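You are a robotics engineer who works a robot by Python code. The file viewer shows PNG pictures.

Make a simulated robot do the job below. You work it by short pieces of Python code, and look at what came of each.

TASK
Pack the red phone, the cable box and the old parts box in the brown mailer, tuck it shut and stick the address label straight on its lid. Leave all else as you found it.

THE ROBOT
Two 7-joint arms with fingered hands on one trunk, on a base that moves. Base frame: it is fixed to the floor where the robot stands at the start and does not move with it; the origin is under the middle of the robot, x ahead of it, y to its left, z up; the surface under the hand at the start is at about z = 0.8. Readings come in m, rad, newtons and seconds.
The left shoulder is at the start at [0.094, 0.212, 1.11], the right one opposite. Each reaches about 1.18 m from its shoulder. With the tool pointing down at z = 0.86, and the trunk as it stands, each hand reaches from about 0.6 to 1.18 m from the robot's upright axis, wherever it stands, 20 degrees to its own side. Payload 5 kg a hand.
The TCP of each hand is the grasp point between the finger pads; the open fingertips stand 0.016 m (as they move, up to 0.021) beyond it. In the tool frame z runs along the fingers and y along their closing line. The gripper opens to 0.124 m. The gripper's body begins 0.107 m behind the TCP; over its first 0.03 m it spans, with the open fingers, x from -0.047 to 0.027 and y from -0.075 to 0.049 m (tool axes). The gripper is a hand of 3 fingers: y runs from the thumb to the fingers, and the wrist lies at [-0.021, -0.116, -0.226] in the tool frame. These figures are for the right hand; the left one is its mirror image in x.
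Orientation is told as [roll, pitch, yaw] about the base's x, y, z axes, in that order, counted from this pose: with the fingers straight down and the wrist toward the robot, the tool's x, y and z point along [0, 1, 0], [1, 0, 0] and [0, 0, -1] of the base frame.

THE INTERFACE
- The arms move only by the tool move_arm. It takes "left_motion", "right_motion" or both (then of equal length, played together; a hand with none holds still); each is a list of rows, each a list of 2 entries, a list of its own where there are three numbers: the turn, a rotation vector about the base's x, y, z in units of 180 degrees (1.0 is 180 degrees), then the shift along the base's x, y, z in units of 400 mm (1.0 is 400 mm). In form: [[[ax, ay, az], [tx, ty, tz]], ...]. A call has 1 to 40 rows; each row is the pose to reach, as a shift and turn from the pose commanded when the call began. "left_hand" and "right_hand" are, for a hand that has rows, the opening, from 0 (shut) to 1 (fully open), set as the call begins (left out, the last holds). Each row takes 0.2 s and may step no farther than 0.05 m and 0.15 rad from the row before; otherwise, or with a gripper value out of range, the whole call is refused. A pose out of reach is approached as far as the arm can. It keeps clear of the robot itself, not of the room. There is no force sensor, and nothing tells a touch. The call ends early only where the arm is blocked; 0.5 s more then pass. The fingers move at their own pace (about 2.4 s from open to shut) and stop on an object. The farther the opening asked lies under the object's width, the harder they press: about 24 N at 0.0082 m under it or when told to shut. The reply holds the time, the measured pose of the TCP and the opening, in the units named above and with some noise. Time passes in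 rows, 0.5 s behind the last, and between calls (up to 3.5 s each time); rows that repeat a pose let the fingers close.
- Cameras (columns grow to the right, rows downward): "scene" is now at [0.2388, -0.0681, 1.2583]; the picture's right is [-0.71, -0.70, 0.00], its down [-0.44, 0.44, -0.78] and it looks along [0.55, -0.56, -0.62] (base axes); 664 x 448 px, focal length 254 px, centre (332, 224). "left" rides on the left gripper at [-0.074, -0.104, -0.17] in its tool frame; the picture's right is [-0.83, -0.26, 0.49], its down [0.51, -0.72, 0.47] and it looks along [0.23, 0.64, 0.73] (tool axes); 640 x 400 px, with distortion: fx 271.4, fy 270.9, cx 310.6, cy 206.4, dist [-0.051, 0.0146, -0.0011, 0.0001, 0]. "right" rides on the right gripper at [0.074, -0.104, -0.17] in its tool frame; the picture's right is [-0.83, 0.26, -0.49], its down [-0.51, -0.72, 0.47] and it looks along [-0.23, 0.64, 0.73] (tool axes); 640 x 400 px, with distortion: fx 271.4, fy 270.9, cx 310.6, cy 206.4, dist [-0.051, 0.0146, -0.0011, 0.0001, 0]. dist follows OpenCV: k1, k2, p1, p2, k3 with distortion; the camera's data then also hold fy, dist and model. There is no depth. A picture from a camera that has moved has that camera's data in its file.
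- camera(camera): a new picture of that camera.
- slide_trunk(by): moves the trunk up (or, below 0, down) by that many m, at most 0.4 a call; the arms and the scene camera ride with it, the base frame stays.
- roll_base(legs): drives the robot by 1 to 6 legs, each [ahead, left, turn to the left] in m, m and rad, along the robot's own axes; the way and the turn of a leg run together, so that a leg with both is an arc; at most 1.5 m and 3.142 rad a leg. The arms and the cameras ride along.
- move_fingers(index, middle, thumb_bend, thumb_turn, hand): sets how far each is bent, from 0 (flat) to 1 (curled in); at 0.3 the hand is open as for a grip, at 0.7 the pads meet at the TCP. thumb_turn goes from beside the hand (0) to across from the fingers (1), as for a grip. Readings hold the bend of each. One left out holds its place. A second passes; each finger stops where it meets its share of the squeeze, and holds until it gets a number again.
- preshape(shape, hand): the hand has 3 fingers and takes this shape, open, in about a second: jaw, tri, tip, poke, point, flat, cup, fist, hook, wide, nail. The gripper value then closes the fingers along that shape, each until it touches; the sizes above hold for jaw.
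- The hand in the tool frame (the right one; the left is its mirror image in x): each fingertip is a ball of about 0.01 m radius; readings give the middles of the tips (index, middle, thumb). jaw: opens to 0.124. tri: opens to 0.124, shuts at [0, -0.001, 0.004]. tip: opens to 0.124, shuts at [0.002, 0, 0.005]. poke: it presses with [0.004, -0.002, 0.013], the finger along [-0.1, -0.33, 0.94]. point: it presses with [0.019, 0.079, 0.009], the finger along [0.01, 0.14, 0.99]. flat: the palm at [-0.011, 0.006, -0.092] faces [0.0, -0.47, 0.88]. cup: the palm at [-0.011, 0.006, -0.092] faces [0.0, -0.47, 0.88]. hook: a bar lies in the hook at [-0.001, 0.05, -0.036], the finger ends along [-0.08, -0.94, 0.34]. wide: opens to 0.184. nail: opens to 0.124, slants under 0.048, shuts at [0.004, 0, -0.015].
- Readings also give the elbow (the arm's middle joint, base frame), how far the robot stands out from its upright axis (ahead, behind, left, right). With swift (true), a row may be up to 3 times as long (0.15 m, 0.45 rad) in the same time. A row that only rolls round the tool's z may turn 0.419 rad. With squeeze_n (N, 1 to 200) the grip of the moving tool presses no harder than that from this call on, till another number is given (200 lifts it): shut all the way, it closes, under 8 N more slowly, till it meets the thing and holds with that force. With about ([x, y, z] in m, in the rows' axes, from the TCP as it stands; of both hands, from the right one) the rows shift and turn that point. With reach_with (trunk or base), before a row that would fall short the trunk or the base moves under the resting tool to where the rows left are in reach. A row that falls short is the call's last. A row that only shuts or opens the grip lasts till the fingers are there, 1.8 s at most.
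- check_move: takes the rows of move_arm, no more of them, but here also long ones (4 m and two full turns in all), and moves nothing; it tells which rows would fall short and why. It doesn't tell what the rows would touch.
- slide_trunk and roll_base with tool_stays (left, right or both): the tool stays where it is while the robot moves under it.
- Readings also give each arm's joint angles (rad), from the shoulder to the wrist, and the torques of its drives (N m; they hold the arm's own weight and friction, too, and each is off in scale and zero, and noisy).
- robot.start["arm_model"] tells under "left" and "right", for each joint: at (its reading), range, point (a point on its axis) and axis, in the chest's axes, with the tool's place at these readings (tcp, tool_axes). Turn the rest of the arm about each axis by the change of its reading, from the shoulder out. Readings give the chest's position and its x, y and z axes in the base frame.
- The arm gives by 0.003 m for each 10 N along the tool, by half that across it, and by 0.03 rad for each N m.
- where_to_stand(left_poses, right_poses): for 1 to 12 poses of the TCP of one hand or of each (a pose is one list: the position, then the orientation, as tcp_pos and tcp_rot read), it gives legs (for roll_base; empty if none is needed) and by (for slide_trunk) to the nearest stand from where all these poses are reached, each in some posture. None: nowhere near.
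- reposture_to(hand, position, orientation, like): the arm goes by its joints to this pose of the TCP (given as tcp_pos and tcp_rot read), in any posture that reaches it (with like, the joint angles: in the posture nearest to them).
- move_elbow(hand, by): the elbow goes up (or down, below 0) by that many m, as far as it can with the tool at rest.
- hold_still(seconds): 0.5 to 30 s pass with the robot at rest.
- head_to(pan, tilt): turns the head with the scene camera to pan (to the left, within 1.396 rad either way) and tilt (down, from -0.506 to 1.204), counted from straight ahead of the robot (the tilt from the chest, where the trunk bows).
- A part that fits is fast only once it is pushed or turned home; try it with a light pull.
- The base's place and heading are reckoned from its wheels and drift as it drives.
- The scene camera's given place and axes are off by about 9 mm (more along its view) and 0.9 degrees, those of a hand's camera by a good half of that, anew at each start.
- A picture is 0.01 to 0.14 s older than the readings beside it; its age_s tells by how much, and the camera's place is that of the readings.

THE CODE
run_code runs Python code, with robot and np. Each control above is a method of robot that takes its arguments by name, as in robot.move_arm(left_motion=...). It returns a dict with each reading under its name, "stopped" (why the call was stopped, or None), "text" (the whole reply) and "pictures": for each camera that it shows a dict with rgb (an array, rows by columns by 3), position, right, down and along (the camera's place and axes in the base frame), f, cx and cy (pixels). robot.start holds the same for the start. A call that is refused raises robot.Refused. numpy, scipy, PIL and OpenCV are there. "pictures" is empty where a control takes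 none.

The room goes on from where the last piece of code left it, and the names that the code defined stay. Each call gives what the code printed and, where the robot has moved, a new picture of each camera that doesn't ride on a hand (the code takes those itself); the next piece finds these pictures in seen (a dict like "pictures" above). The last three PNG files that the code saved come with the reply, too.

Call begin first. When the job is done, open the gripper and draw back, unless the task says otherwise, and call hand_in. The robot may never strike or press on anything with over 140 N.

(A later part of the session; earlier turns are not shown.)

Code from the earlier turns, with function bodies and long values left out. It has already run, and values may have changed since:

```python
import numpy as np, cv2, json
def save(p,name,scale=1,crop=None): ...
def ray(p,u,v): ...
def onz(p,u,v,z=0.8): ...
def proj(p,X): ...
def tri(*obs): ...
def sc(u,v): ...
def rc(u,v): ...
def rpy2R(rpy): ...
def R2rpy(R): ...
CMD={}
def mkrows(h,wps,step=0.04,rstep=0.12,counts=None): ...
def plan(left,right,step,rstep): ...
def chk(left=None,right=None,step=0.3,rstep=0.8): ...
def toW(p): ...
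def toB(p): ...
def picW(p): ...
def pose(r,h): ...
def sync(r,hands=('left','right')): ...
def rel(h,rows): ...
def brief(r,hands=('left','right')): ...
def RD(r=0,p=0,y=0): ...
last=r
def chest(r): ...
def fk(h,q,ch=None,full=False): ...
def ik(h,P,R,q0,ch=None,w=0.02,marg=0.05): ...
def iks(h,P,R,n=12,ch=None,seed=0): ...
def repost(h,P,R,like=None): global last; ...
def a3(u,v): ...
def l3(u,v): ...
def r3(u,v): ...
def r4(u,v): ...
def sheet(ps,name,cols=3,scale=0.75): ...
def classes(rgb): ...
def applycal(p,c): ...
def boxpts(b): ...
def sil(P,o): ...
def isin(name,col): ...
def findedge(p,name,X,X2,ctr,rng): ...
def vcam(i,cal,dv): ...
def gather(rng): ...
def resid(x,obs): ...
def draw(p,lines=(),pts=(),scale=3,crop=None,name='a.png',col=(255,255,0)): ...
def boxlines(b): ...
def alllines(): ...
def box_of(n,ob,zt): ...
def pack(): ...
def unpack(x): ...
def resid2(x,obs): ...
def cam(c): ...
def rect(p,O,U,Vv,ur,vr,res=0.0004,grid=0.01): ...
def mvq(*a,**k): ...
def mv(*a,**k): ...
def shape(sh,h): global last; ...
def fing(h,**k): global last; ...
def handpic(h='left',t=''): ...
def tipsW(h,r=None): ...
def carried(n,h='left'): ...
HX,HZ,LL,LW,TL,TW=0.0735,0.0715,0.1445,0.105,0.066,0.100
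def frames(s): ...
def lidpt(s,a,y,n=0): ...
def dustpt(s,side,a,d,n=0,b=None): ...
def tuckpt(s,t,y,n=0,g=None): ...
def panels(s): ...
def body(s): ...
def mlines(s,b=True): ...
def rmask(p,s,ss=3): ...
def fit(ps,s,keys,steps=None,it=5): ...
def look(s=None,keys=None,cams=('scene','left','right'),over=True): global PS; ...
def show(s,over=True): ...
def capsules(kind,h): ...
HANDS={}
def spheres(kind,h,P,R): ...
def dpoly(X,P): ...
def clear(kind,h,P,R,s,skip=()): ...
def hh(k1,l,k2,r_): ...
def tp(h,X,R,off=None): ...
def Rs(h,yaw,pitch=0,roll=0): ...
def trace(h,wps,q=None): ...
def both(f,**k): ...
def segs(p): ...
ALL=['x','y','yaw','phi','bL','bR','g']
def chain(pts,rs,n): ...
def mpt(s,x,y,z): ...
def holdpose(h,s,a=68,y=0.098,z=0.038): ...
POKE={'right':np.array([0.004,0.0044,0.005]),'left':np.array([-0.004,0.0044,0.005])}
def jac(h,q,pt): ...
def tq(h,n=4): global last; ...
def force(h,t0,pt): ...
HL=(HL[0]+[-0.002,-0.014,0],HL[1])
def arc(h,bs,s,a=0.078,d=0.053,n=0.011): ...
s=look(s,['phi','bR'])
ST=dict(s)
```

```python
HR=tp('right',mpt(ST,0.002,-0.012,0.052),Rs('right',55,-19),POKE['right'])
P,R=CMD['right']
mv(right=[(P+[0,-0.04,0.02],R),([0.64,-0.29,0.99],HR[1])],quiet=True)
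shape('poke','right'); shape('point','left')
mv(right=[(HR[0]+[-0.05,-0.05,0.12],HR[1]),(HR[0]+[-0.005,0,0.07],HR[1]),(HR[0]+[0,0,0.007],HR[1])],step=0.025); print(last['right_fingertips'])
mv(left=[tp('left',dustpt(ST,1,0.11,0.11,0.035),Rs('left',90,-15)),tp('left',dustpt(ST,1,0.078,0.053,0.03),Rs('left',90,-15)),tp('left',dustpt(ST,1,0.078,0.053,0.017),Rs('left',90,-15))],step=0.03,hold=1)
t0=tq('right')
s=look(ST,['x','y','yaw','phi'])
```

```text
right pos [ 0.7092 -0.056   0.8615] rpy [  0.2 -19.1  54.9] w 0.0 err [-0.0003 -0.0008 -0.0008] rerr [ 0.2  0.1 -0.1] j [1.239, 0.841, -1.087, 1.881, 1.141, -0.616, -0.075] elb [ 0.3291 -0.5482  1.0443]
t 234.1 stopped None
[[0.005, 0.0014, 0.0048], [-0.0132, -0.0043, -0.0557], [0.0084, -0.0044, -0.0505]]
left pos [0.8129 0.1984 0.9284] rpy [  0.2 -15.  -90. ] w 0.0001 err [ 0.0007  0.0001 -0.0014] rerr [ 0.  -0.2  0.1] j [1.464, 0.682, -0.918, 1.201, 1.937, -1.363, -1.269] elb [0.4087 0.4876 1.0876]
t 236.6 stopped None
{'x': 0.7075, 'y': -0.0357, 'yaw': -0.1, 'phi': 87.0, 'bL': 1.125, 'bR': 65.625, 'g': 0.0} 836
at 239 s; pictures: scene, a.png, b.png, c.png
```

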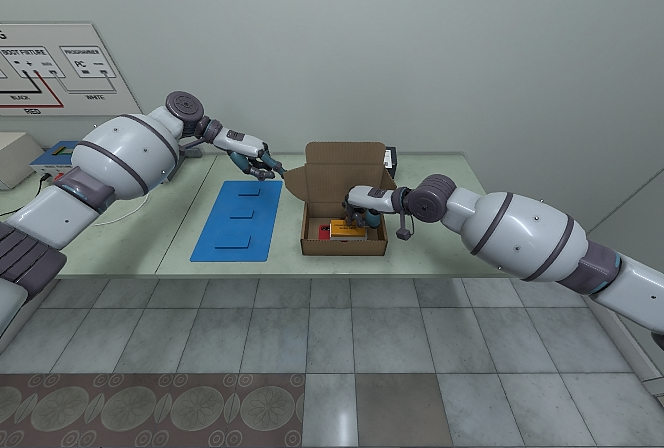

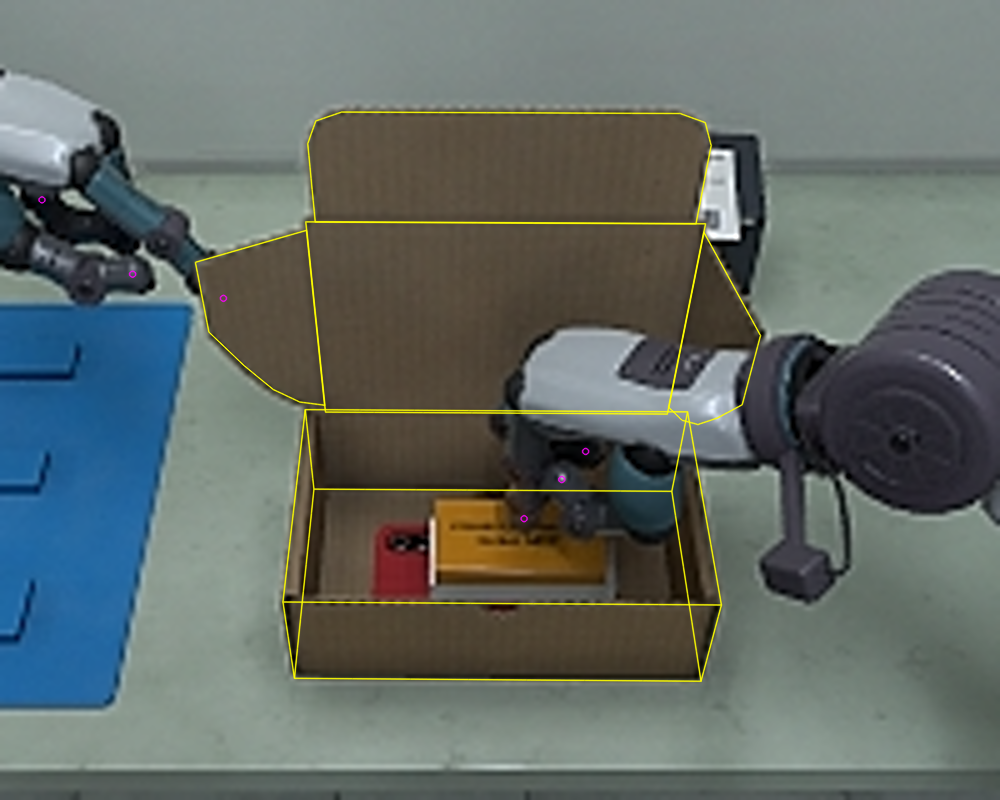

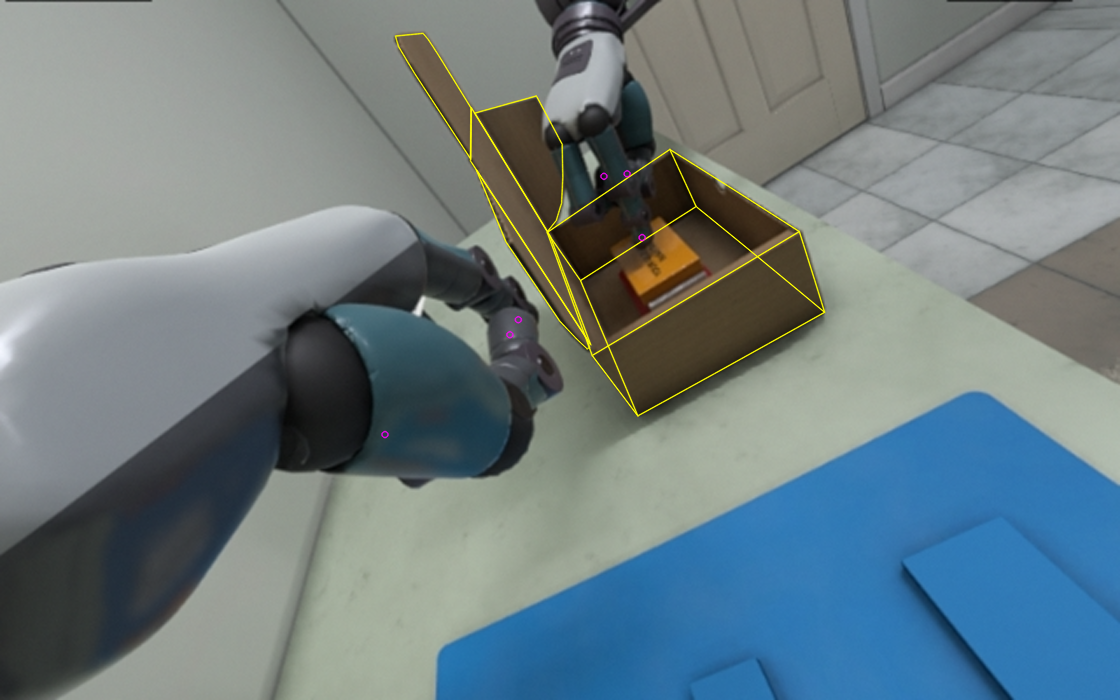

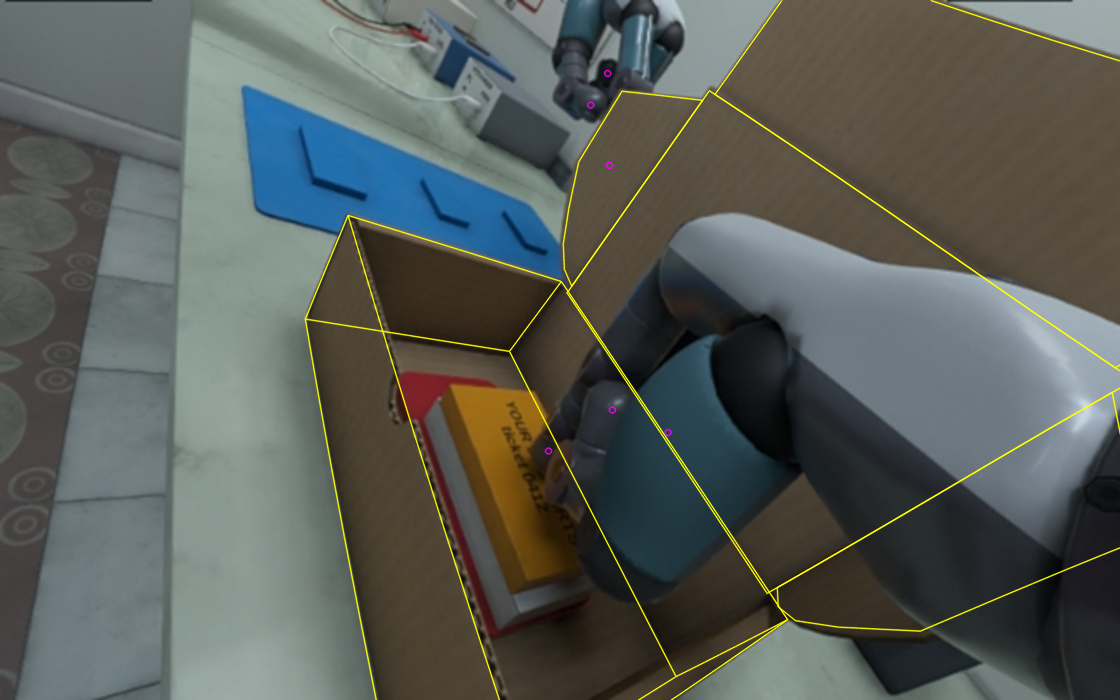

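```python
ST=dict(s)
mv(right=(HR[0]+[0,0,-0.0095],HR[1]),step=0.003); F=force('right',t0,tipsW('right')[0])
if -22<F[2]<-8:
    mv(left=arc('left',(0,10,20),dict(ST,phi=86))+arc('left',(25,35,45,55,65,75,85,92),dict(ST,phi=83)),step=0.005,hold=1)
    s=look(dict(ST,phi=83,bL=90),['x','y','yaw','phi','bL'])
```

```text
right pos [ 0.7088 -0.0556  0.8539] rpy [  0.2 -19.7  55. ] w 0.0 err [-0.0006 -0.0004  0.0081] rerr [ 0.7 -0.2  0.1] j [1.236, 0.843, -1.107, 1.869, 1.14, -0.586, -0.08] elb [ 0.3252 -0.5488  1.0428]
t 240.2 stopped None
dtau [-7.   0.6 -8.  -5.6 -0.5 -1.7 -0.2] F [  6.7   4.  -18.1]
left pos [0.6998 0.1552 0.9218] rpy [  0.1 -15.3 -62.5] w 0.0001 err [-0.0005  0.0004 -0.0002] rerr [-0.2 -0.2 -0. ] j [1.26, 0.974, -0.956, 1.861, 1.573, -0.806, -0.49] elb [0.2925 0.5898 1.0872]
t 249.1 stopped None
{'x': 0.7073, 'y': -0.0362, 'yaw': -0.475, 'phi': 83.5, 'bL': 91.875, 'bR': 65.625, 'g': 0.0} 1305
at 249 s; pictures: scene, a.png, b.png, c.png
```

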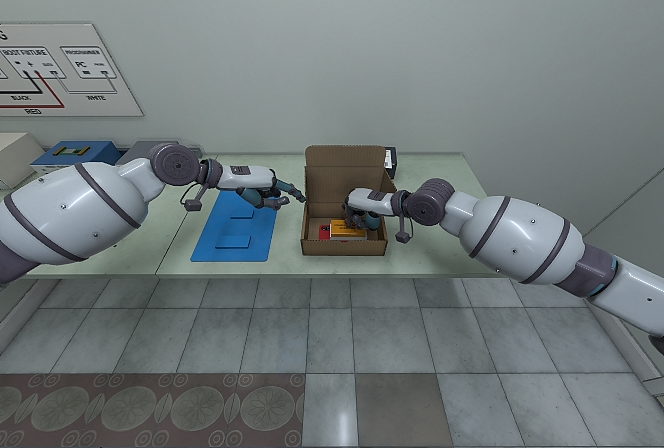

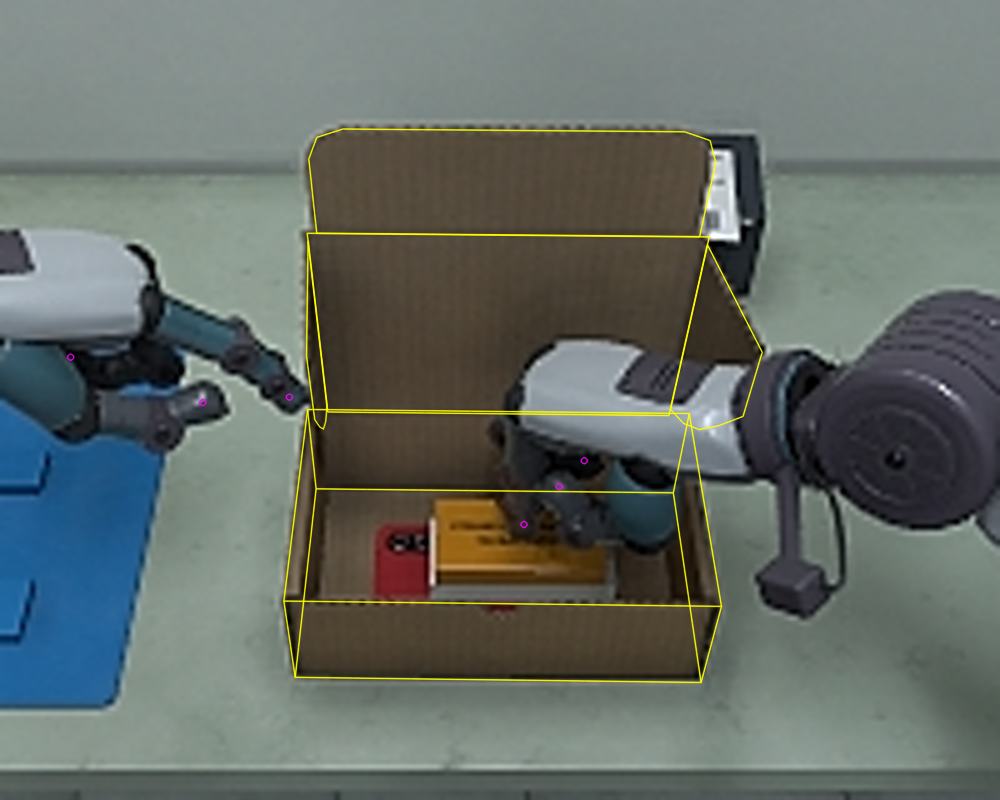

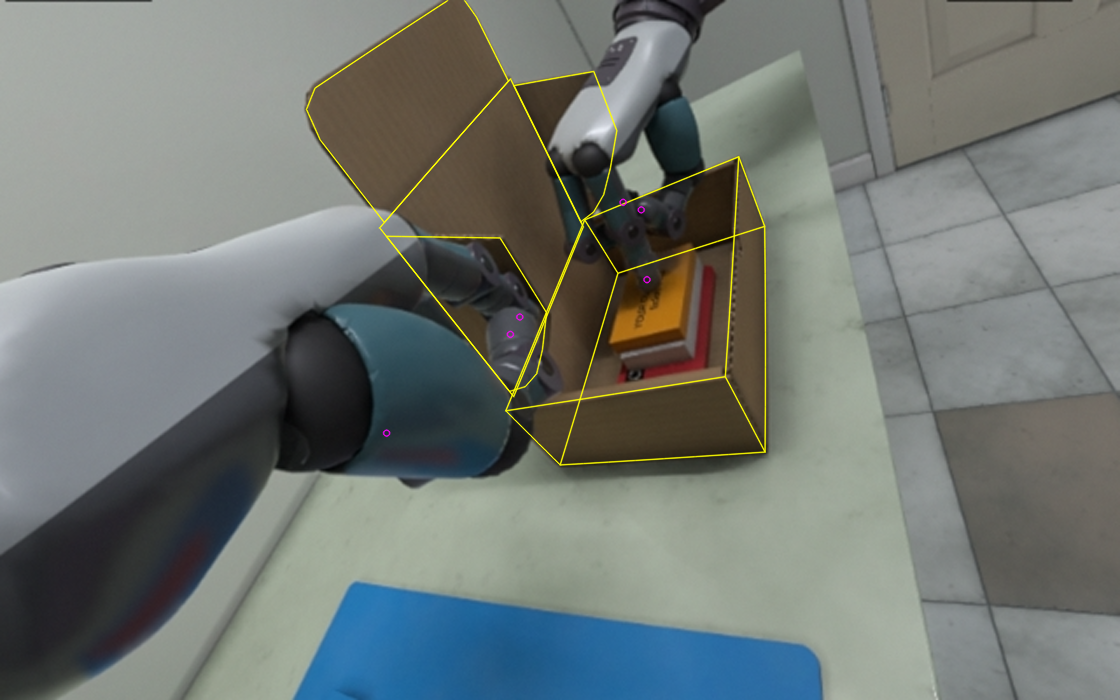

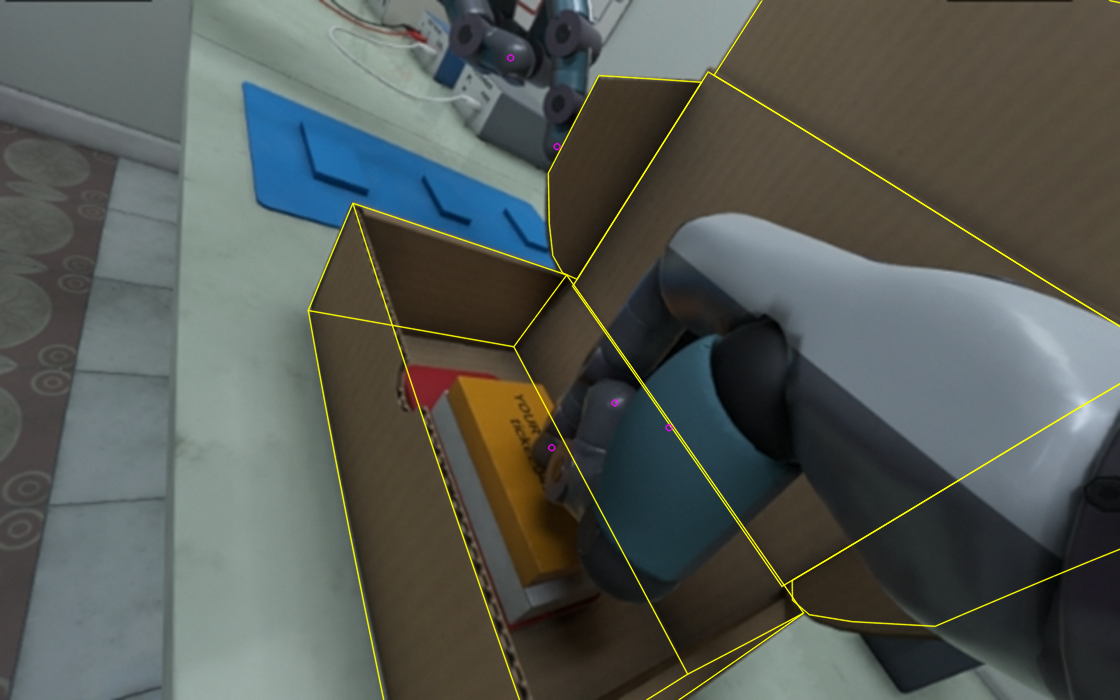

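```python
ST=dict(s)
mv(left=arc('left',(85,75,65,55,45),dict(ST,phi=84)),step=0.006,quiet=True)
P,R=CMD['left']; mv(left=[(P+[0,0.05,0.02],R),([0.66,0.28,1.0],Rs('left',55,-10))],quiet=True)
mv(right=[(HR[0]+[0,0,0.008],HR[1])],step=0.005,quiet=True)
mv(right=[(HR[0]+[-0.005,0,0.07],HR[1]),(HR[0]+[-0.06,-0.05,0.12],HR[1]),([0.66,-0.33,1.02],Rs('right',55,-10))],step=0.03,hold=1,quiet=True)
ST=look(dict(ST,phi=87,bL=66),ALL)
HANDS['flat']=chain([(0.005,-0.037,-0.118),(0.04,0.015,-0.08),(0.052,0.05,-0.065),(0.053,0.07,-0.059)],[0.019,0.013,0.011],'th')+chain([(0.019,0.038,-0.092),(0.018,0.083,-0.055),(0.017,0.105,-0.036),(0.016,0.116,-0.028)],[0.012,0.0105,0.0095],'idx')+chain([(-0.013,0.04,-0.095),(-0.014,0.088,-0.052),(-0.015,0.11,-0.028),(-0.015,0.121,-0.014)],[0.012,0.0105,0.0095],'mid')
FLAT={'left':np.array([0.0148,0.121,-0.0141]),'right':np.array([-0.0148,0.121,-0.0141])}
SUP=tp('left',lidpt(ST,0.103,0.0,-0.011),Rs('left',15,-41),FLAT['left'])
def tarc(gs,s,t=0.052,n=0.011,y=-0.005): return [tp('right',tuckpt(s,t,y,n,g=g),Rs('right',90-0.3*g,-5)) for g in gs]
for g in (0,25,50,75,100):
    s=dict(ST,g=g,phi=85); w=tarc([g],s)[0]; print(g,clear('point','right',*w,s,('idx2',)),clear('flat','left',*SUP,s,('mid2',)),hh('flat',SUP,'point',w))
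trace('left',[SUP]); trace('right',tarc((0,50,100),ST))
```

```text
{'x': 0.7093, 'y': -0.035, 'yaw': -0.2875, 'phi': 87.0, 'bL': 59.75, 'bR': 64.375, 'g': 0.625} 279
0 {'T': (-1, 'th1')} {'lid': (12, 'mid1')} (76, 'mid1', 'idx2')
25 {'T': (3, 'th1')} {'lid': (12, 'mid1')} (69, 'idx2', 'idx2')
50 {'T': (9, 'idx1')} {'lid': (12, 'mid1')} (56, 'mid0', 'idx2')
75 {'T': (12, 'idx1')} {'lid': (12, 'mid1')} (36, 'mid0', 'idx2')
100 {'T': (13, 'idx1')} {'lid': (12, 'mid1'), 'T': (4, 'mid0')} (15, 'mid0', 'idx2')
left [ 0.38 -0.08 -0.32  2.11 -0.1  -0.72 -0.  ] marg 0.32 0.0 0.0
right [ 1.7   0.64 -1.04  1.37  1.84 -1.4  -0.92] marg 0.61 0.0 0.0
right [ 1.61  0.81 -1.04  1.71  1.7  -1.2  -0.53] marg 0.81 0.0 0.0
right [ 1.52  0.9  -1.05  1.92  1.43 -1.06 -0.14] marg 0.59 0.0 0.0
at 260 s; pictures: scene, a.png, b.png, c.png
```

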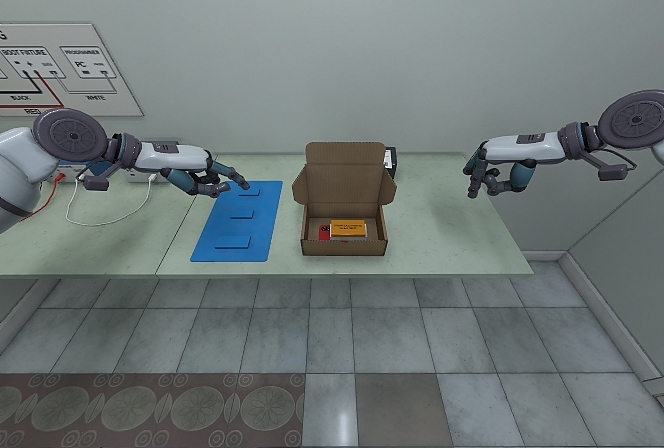

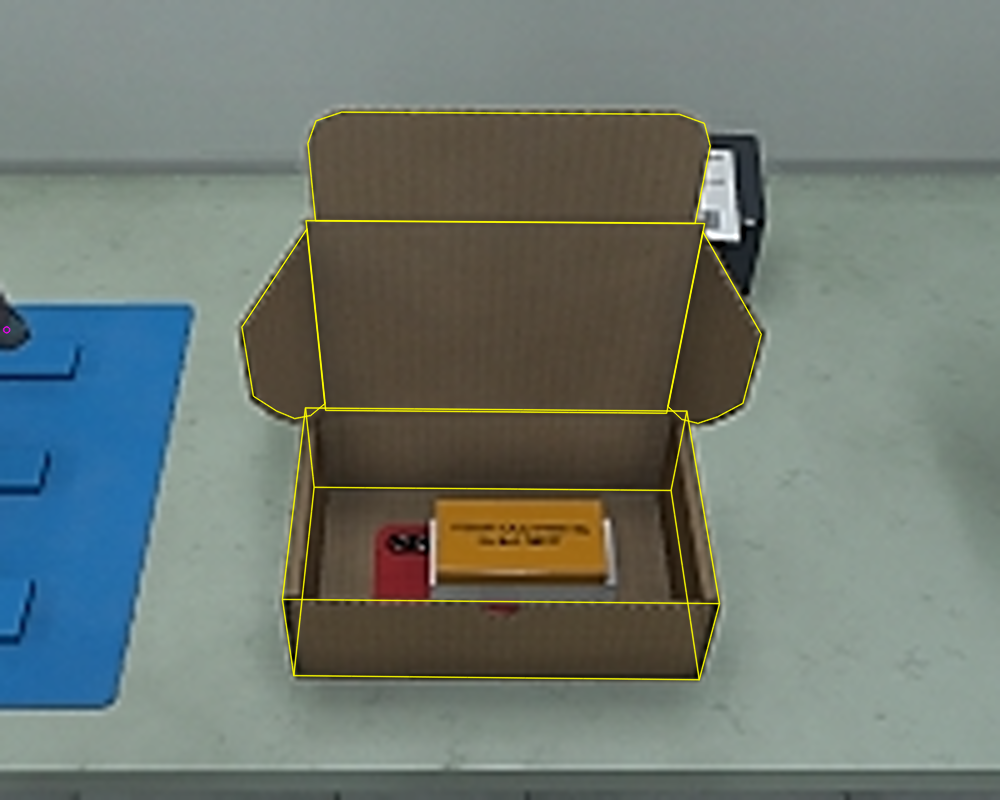

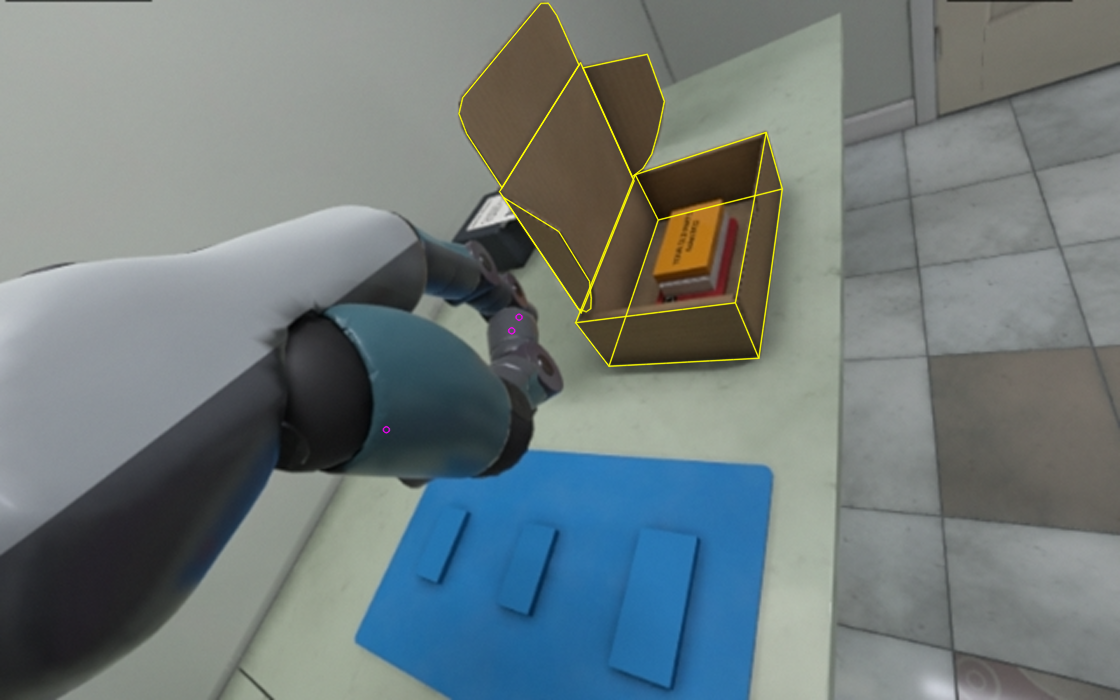

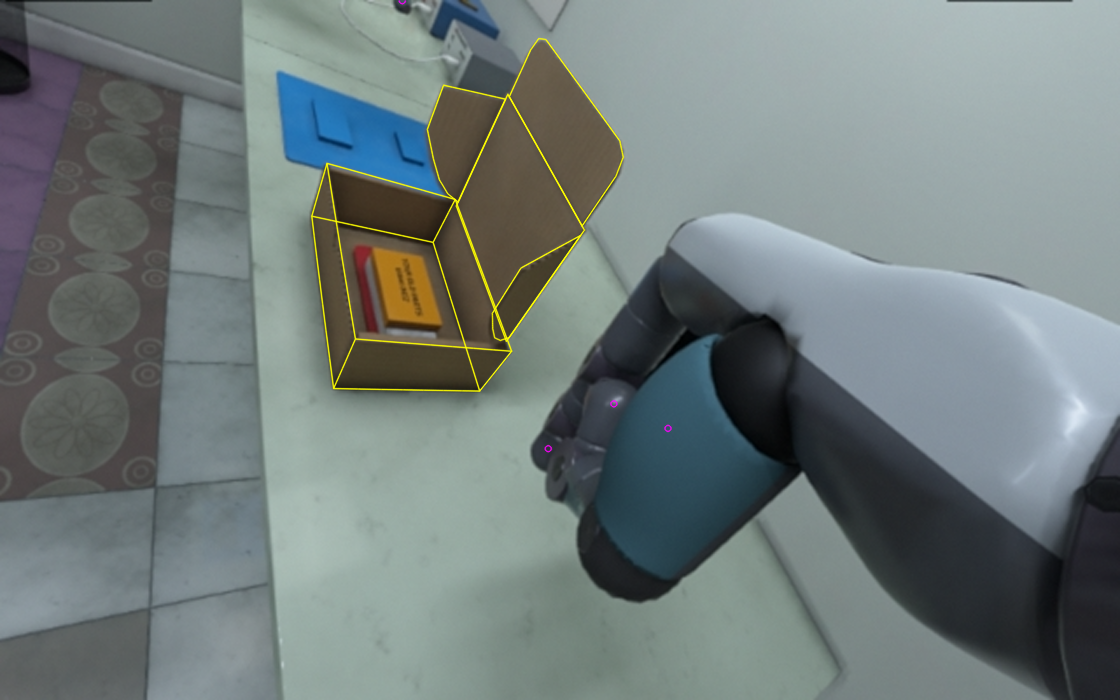

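```python
SUP=tp('left',lidpt(ST,0.105,0.0,-0.011),Rs('left',25,-47),FLAT['left'])
print(clear('flat','left',*SUP,dict(ST,g=100,phi=85),('mid2',)))
shape('point','right')
mv(left=([0.56,0.22,0.96],Rs('left',40,-35)),quiet=True)
shape('flat','left'); print(last['left_fingertips'])
pre=[(SUP[0]+[-0.11,0.04,0.0],SUP[1]),(SUP[0]+[-0.012,0,0],SUP[1])]
chk(left=pre)
mv(left=pre,step=0.025)
def tarc(gs,s,t=0.053,n=0.011,y=-0.003): return [tp('right',tuckpt(s,t,y,n,g=g),Rs('right',95-0.33*g,0)) for g in gs]
R=Rs('right',95,0)
pre=[tp('right',[0.76,-0.25,1.13],Rs('right',75,-5)),tp('right',tuckpt(ST,0.10,-0.06,0.035),R),tp('right',tuckpt(ST,0.053,-0.003,0.035),R),tp('right',tuckpt(ST,0.053,-0.003,0.016),R)]
for w in pre: print(clear('point','right',*w,ST))
mv(right=pre,step=0.03,hold=1)
s=look(ST)
```

```text
{'lid': (11, 'mid1'), 'T': (9, 'mid0')}
[[-0.016, 0.1149, -0.0255], [0.0152, 0.1284, -0.0205], [-0.0529, 0.0689, -0.0583]]
every row is in reach
left fingertips at the last pose, as now bent (base frame): [[0.462, -0.819, 0.979], [0.491, -0.803, 0.985], [0.395, -0.812, 0.968]]
left pos [ 0.6821 -0.0205  0.8773] rpy [  0.1 -46.9 -25. ] w 0.0 err [-0.0004 -0.0024 -0.0004] rerr [0.1 0.  0. ] j [0.623, 0.497, -0.696, 2.079, -0.312, -0.571, 0.799] elb [0.1722 0.4168 0.8523]
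t 268.8 stopped None
{}
{}
{'T': (24, 'idx2')}
{'T': (5, 'idx2')}
right pos [ 0.8153 -0.1151  1.0681] rpy [ 0.   0.2 95.3] w 0.1189 err [ 0.0017  0.0003 -0.0016] rerr [-0.2 -0.   0.3] j [1.745, 0.569, -1.044, 1.281, 1.789, -1.52, -0.981] elb [ 0.4804 -0.4447  1.1765]
t 272.5 stopped None
at 273 s; pictures: scene, a.png, b.png, c.png
```

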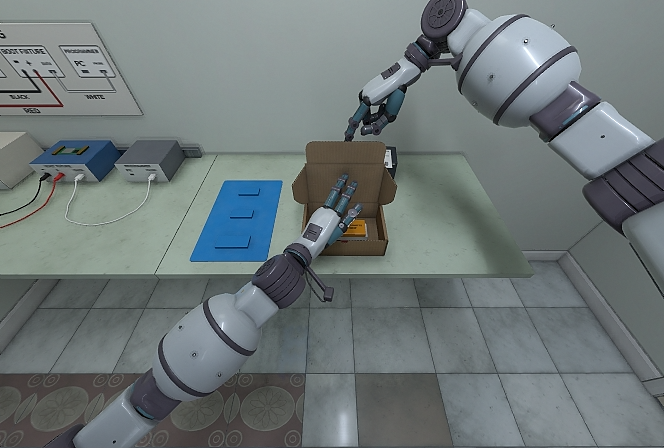

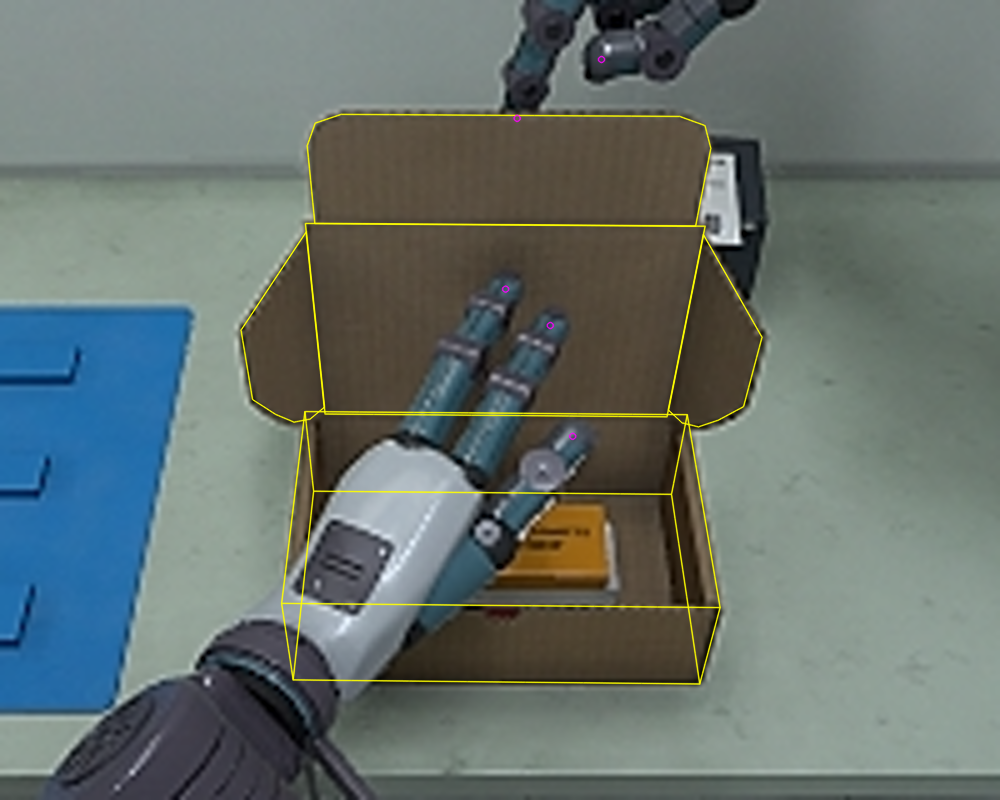

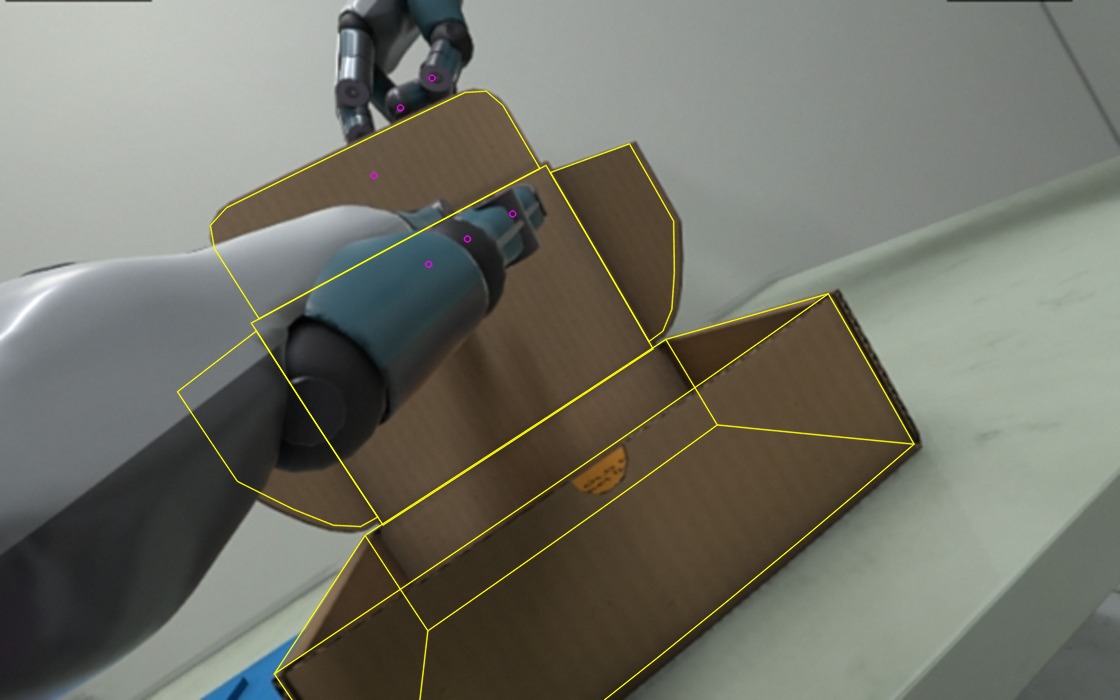

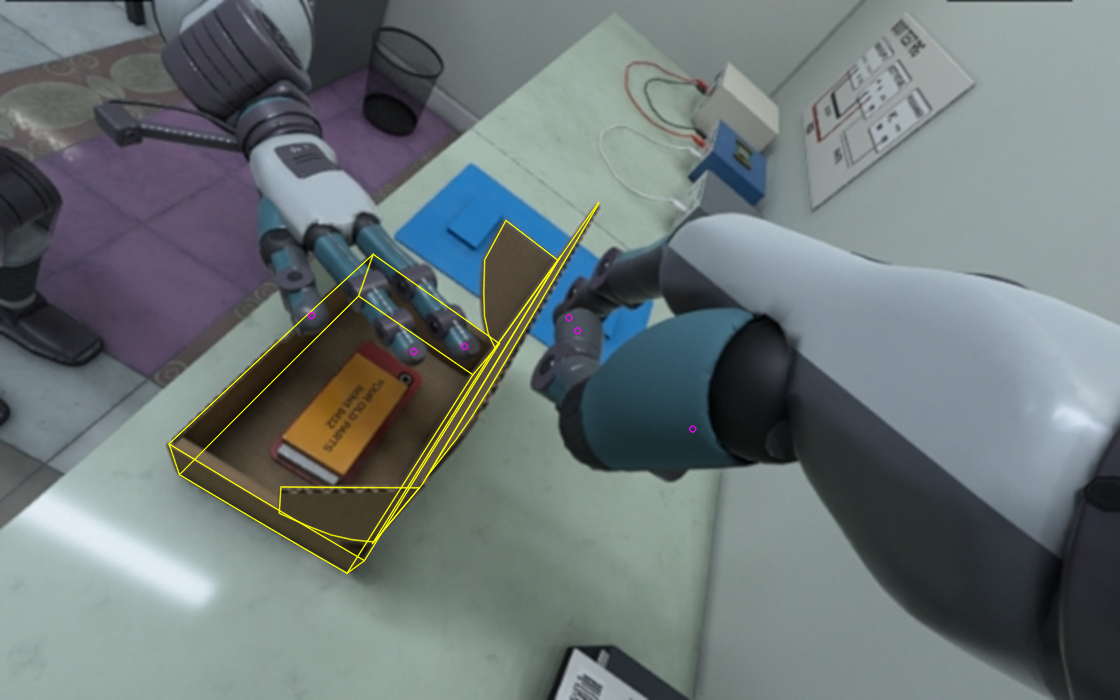

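```python
FLAT['left']=np.array(last['left_fingertips'][1])
SUP=tp('left',lidpt(ST,0.108,-0.002,-0.0105),Rs('left',25,-47),FLAT['left'])
mv(left=SUP,step=0.005)
mv(right=tarc((0,10,20,30,40,50),dict(ST,phi=86)),step=0.005,hold=1)
s=look(dict(ST,phi=84,g=42),['x','y','yaw','phi','g'])
```

```text
left pos [ 0.6947 -0.0203  0.865 ] rpy [  0.1 -47.  -25. ] w 0.0 err [-0.0005  0.0002 -0.0015] rerr [ 0.1 -0.1  0. ] j [0.634, 0.48, -0.695, 2.033, -0.318, -0.539, 0.799] elb [0.1771 0.4101 0.8453]
t 273.8 stopped None
right pos [ 0.7404 -0.1196  1.0572] rpy [-0.3 -0.2 77.8] w 0.1189 err [ 0.0013 -0.0003  0.0015] rerr [ 0.2 -0.3 -0.7] j [1.641, 0.763, -1.031, 1.674, 1.663, -1.309, -0.541] elb [ 0.419  -0.5223  1.1582]
t 277.6 stopped None
{'x': 0.7453, 'y': -0.0345, 'yaw': -1.0375, 'phi': 69.5, 'bL': 59.75, 'bR': 64.375, 'g': 17.0} 5777
at 278 s; pictures: scene, a.png, b.png, c.png
```

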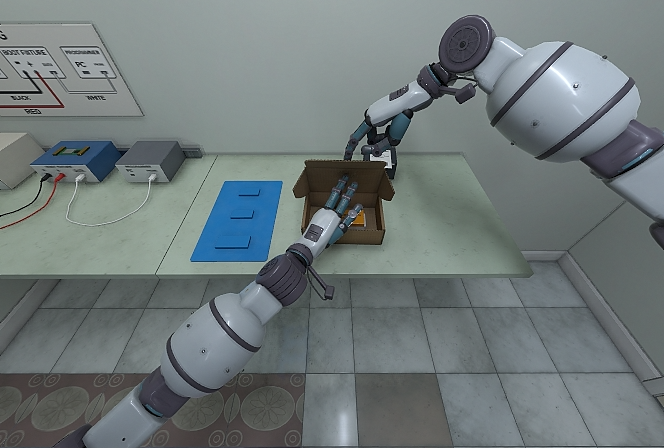

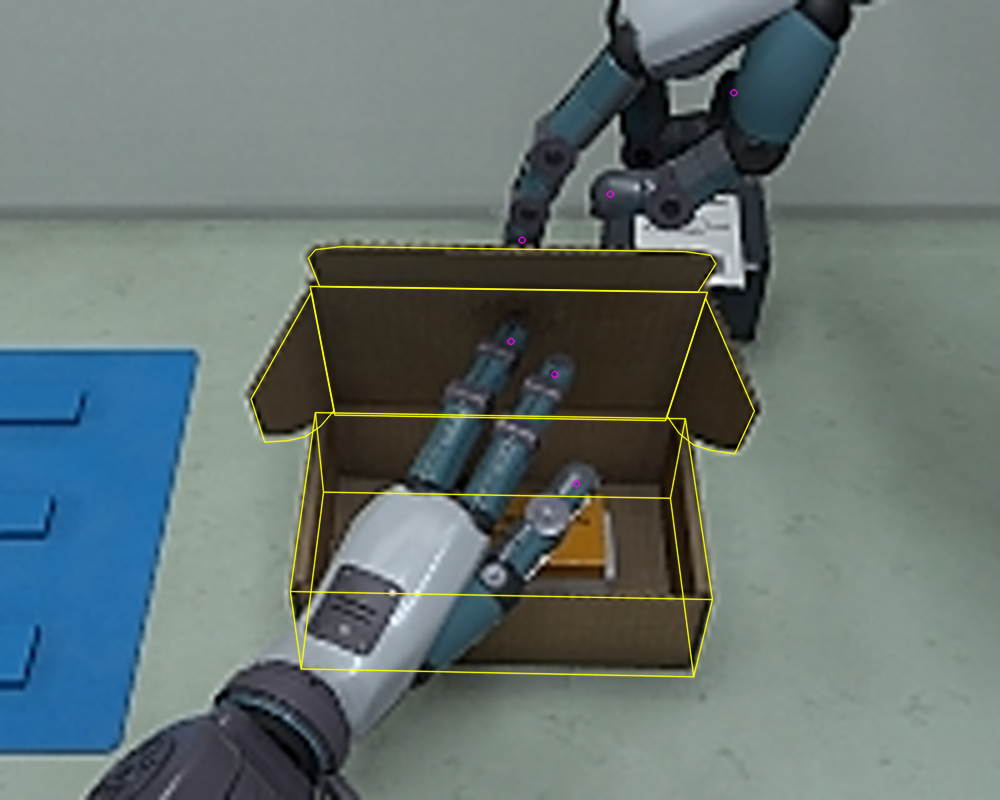

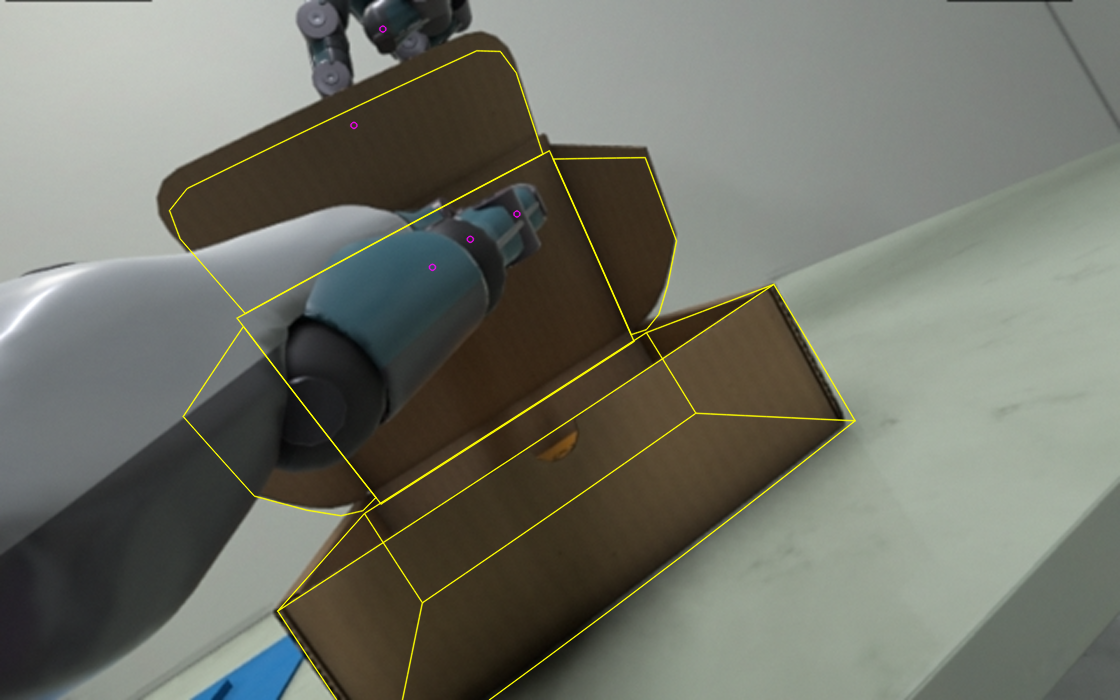

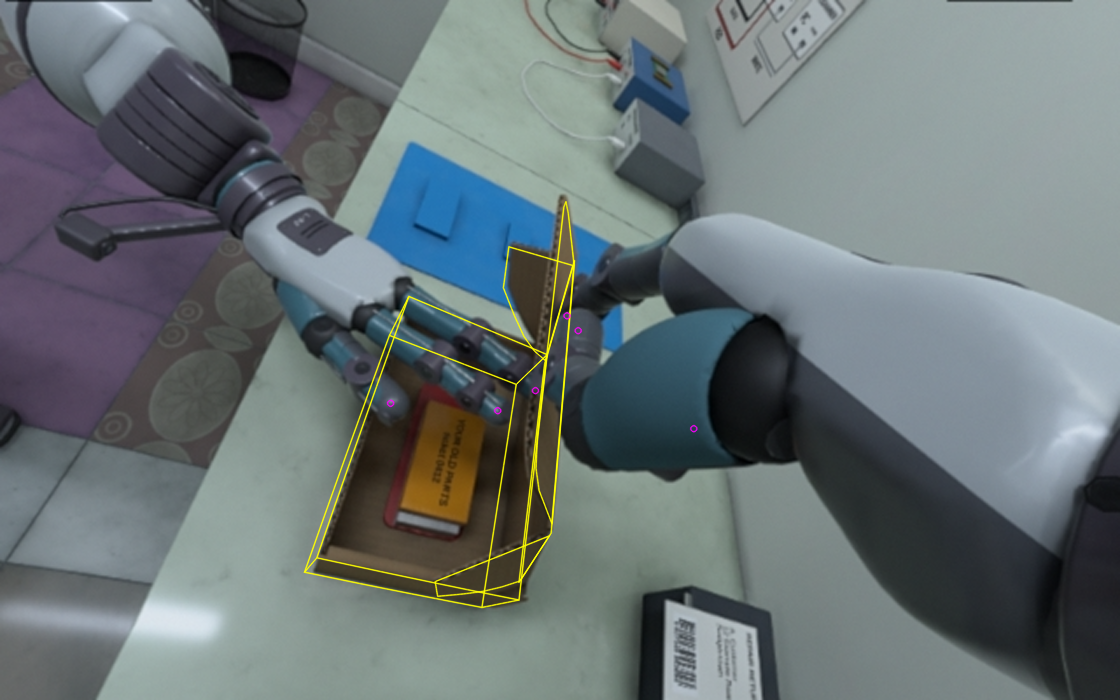

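```python
def frames(s):
    a=np.radians(s['yaw']); ex=np.array([np.cos(a),np.sin(a),0]); ey=np.array([-np.sin(a),np.cos(a),0]); ez=np.array([0,0,1.])
    C=np.array([s['x'],s['y'],0.8]); t=np.radians(s.get('tilt',0))
    if t:
        piv=C-np.sign(t)*0.075*ex; ex,ez=np.cos(t)*ex+np.sin(t)*ez,np.cos(t)*ez-np.sin(t)*ex; C=piv+np.sign(t)*0.075*ex
    H=C+HX*ex+HZ*ez; f=np.radians(s['phi'])
    es=-np.cos(f)*ex+np.sin(f)*ez; en=np.sin(f)*ex+np.cos(f)*ez
    return C,ex,ey,ez,H,es,en
_boxpts=boxpts
def boxpts(b):
    if isinstance(b,dict):
        C,ex,ey,ez,*_=frames(b); return np.array([C+i*0.075*ex+j*0.1175*ey+z*ez for z in(0.0005,0.072) for i,j in((-1,-1),(1,-1),(1,1),(-1,1))])
    return _boxpts(b)
def body(s): return s
s2=fit(list(PS.values()),dict(s,tilt=5,phi=75,x=0.748),['x','y','yaw','tilt','phi','g'])
mv(right=tarc((40,30,20,10),dict(ST,phi=86)),step=0.003,hold=1)
P,R=CMD['right']; mv(right=(P+[0.04,0,0],R),step=0.004,hold=2)
s=look(dict(s2,tilt=0,phi=82,g=8),['x','y','yaw','phi','g'])
```

```text
{'x': 0.7505, 'y': -0.0342, 'yaw': -1.6, 'phi': 70.75, 'bL': 59.75, 'bR': 64.375, 'g': 17.0, 'tilt': 3.75} 1821
right pos [ 0.792  -0.1177  1.0687] rpy [ 0.1 -0.2 91.7] w 0.1189 err [ 0.0002 -0.0011 -0.001 ] rerr [ 0.2  0.1 -0. ] j [1.714, 0.625, -1.037, 1.395, 1.78, -1.47, -0.88] elb [ 0.4632 -0.4648  1.175 ]
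t 282.1 stopped None
right pos [ 0.8313 -0.117   1.0687] rpy [ 0.2 -0.2 91.8] w 0.0 err [-0.0005 -0.0003 -0.001 ] rerr [0.2 0.2 0.1] j [1.742, 0.553, -1.035, 1.237, 1.766, -1.499, -0.96] elb [ 0.4791 -0.4389  1.18  ]
t 284.6 stopped None
{'x': 0.7528, 'y': -0.0352, 'yaw': -1.7875, 'phi': 82.0, 'bL': 59.75, 'bR': 64.375, 'g': 5.5, 'tilt': 0.0} 1855
at 285 s; pictures: scene, a.png, b.png, c.png
```

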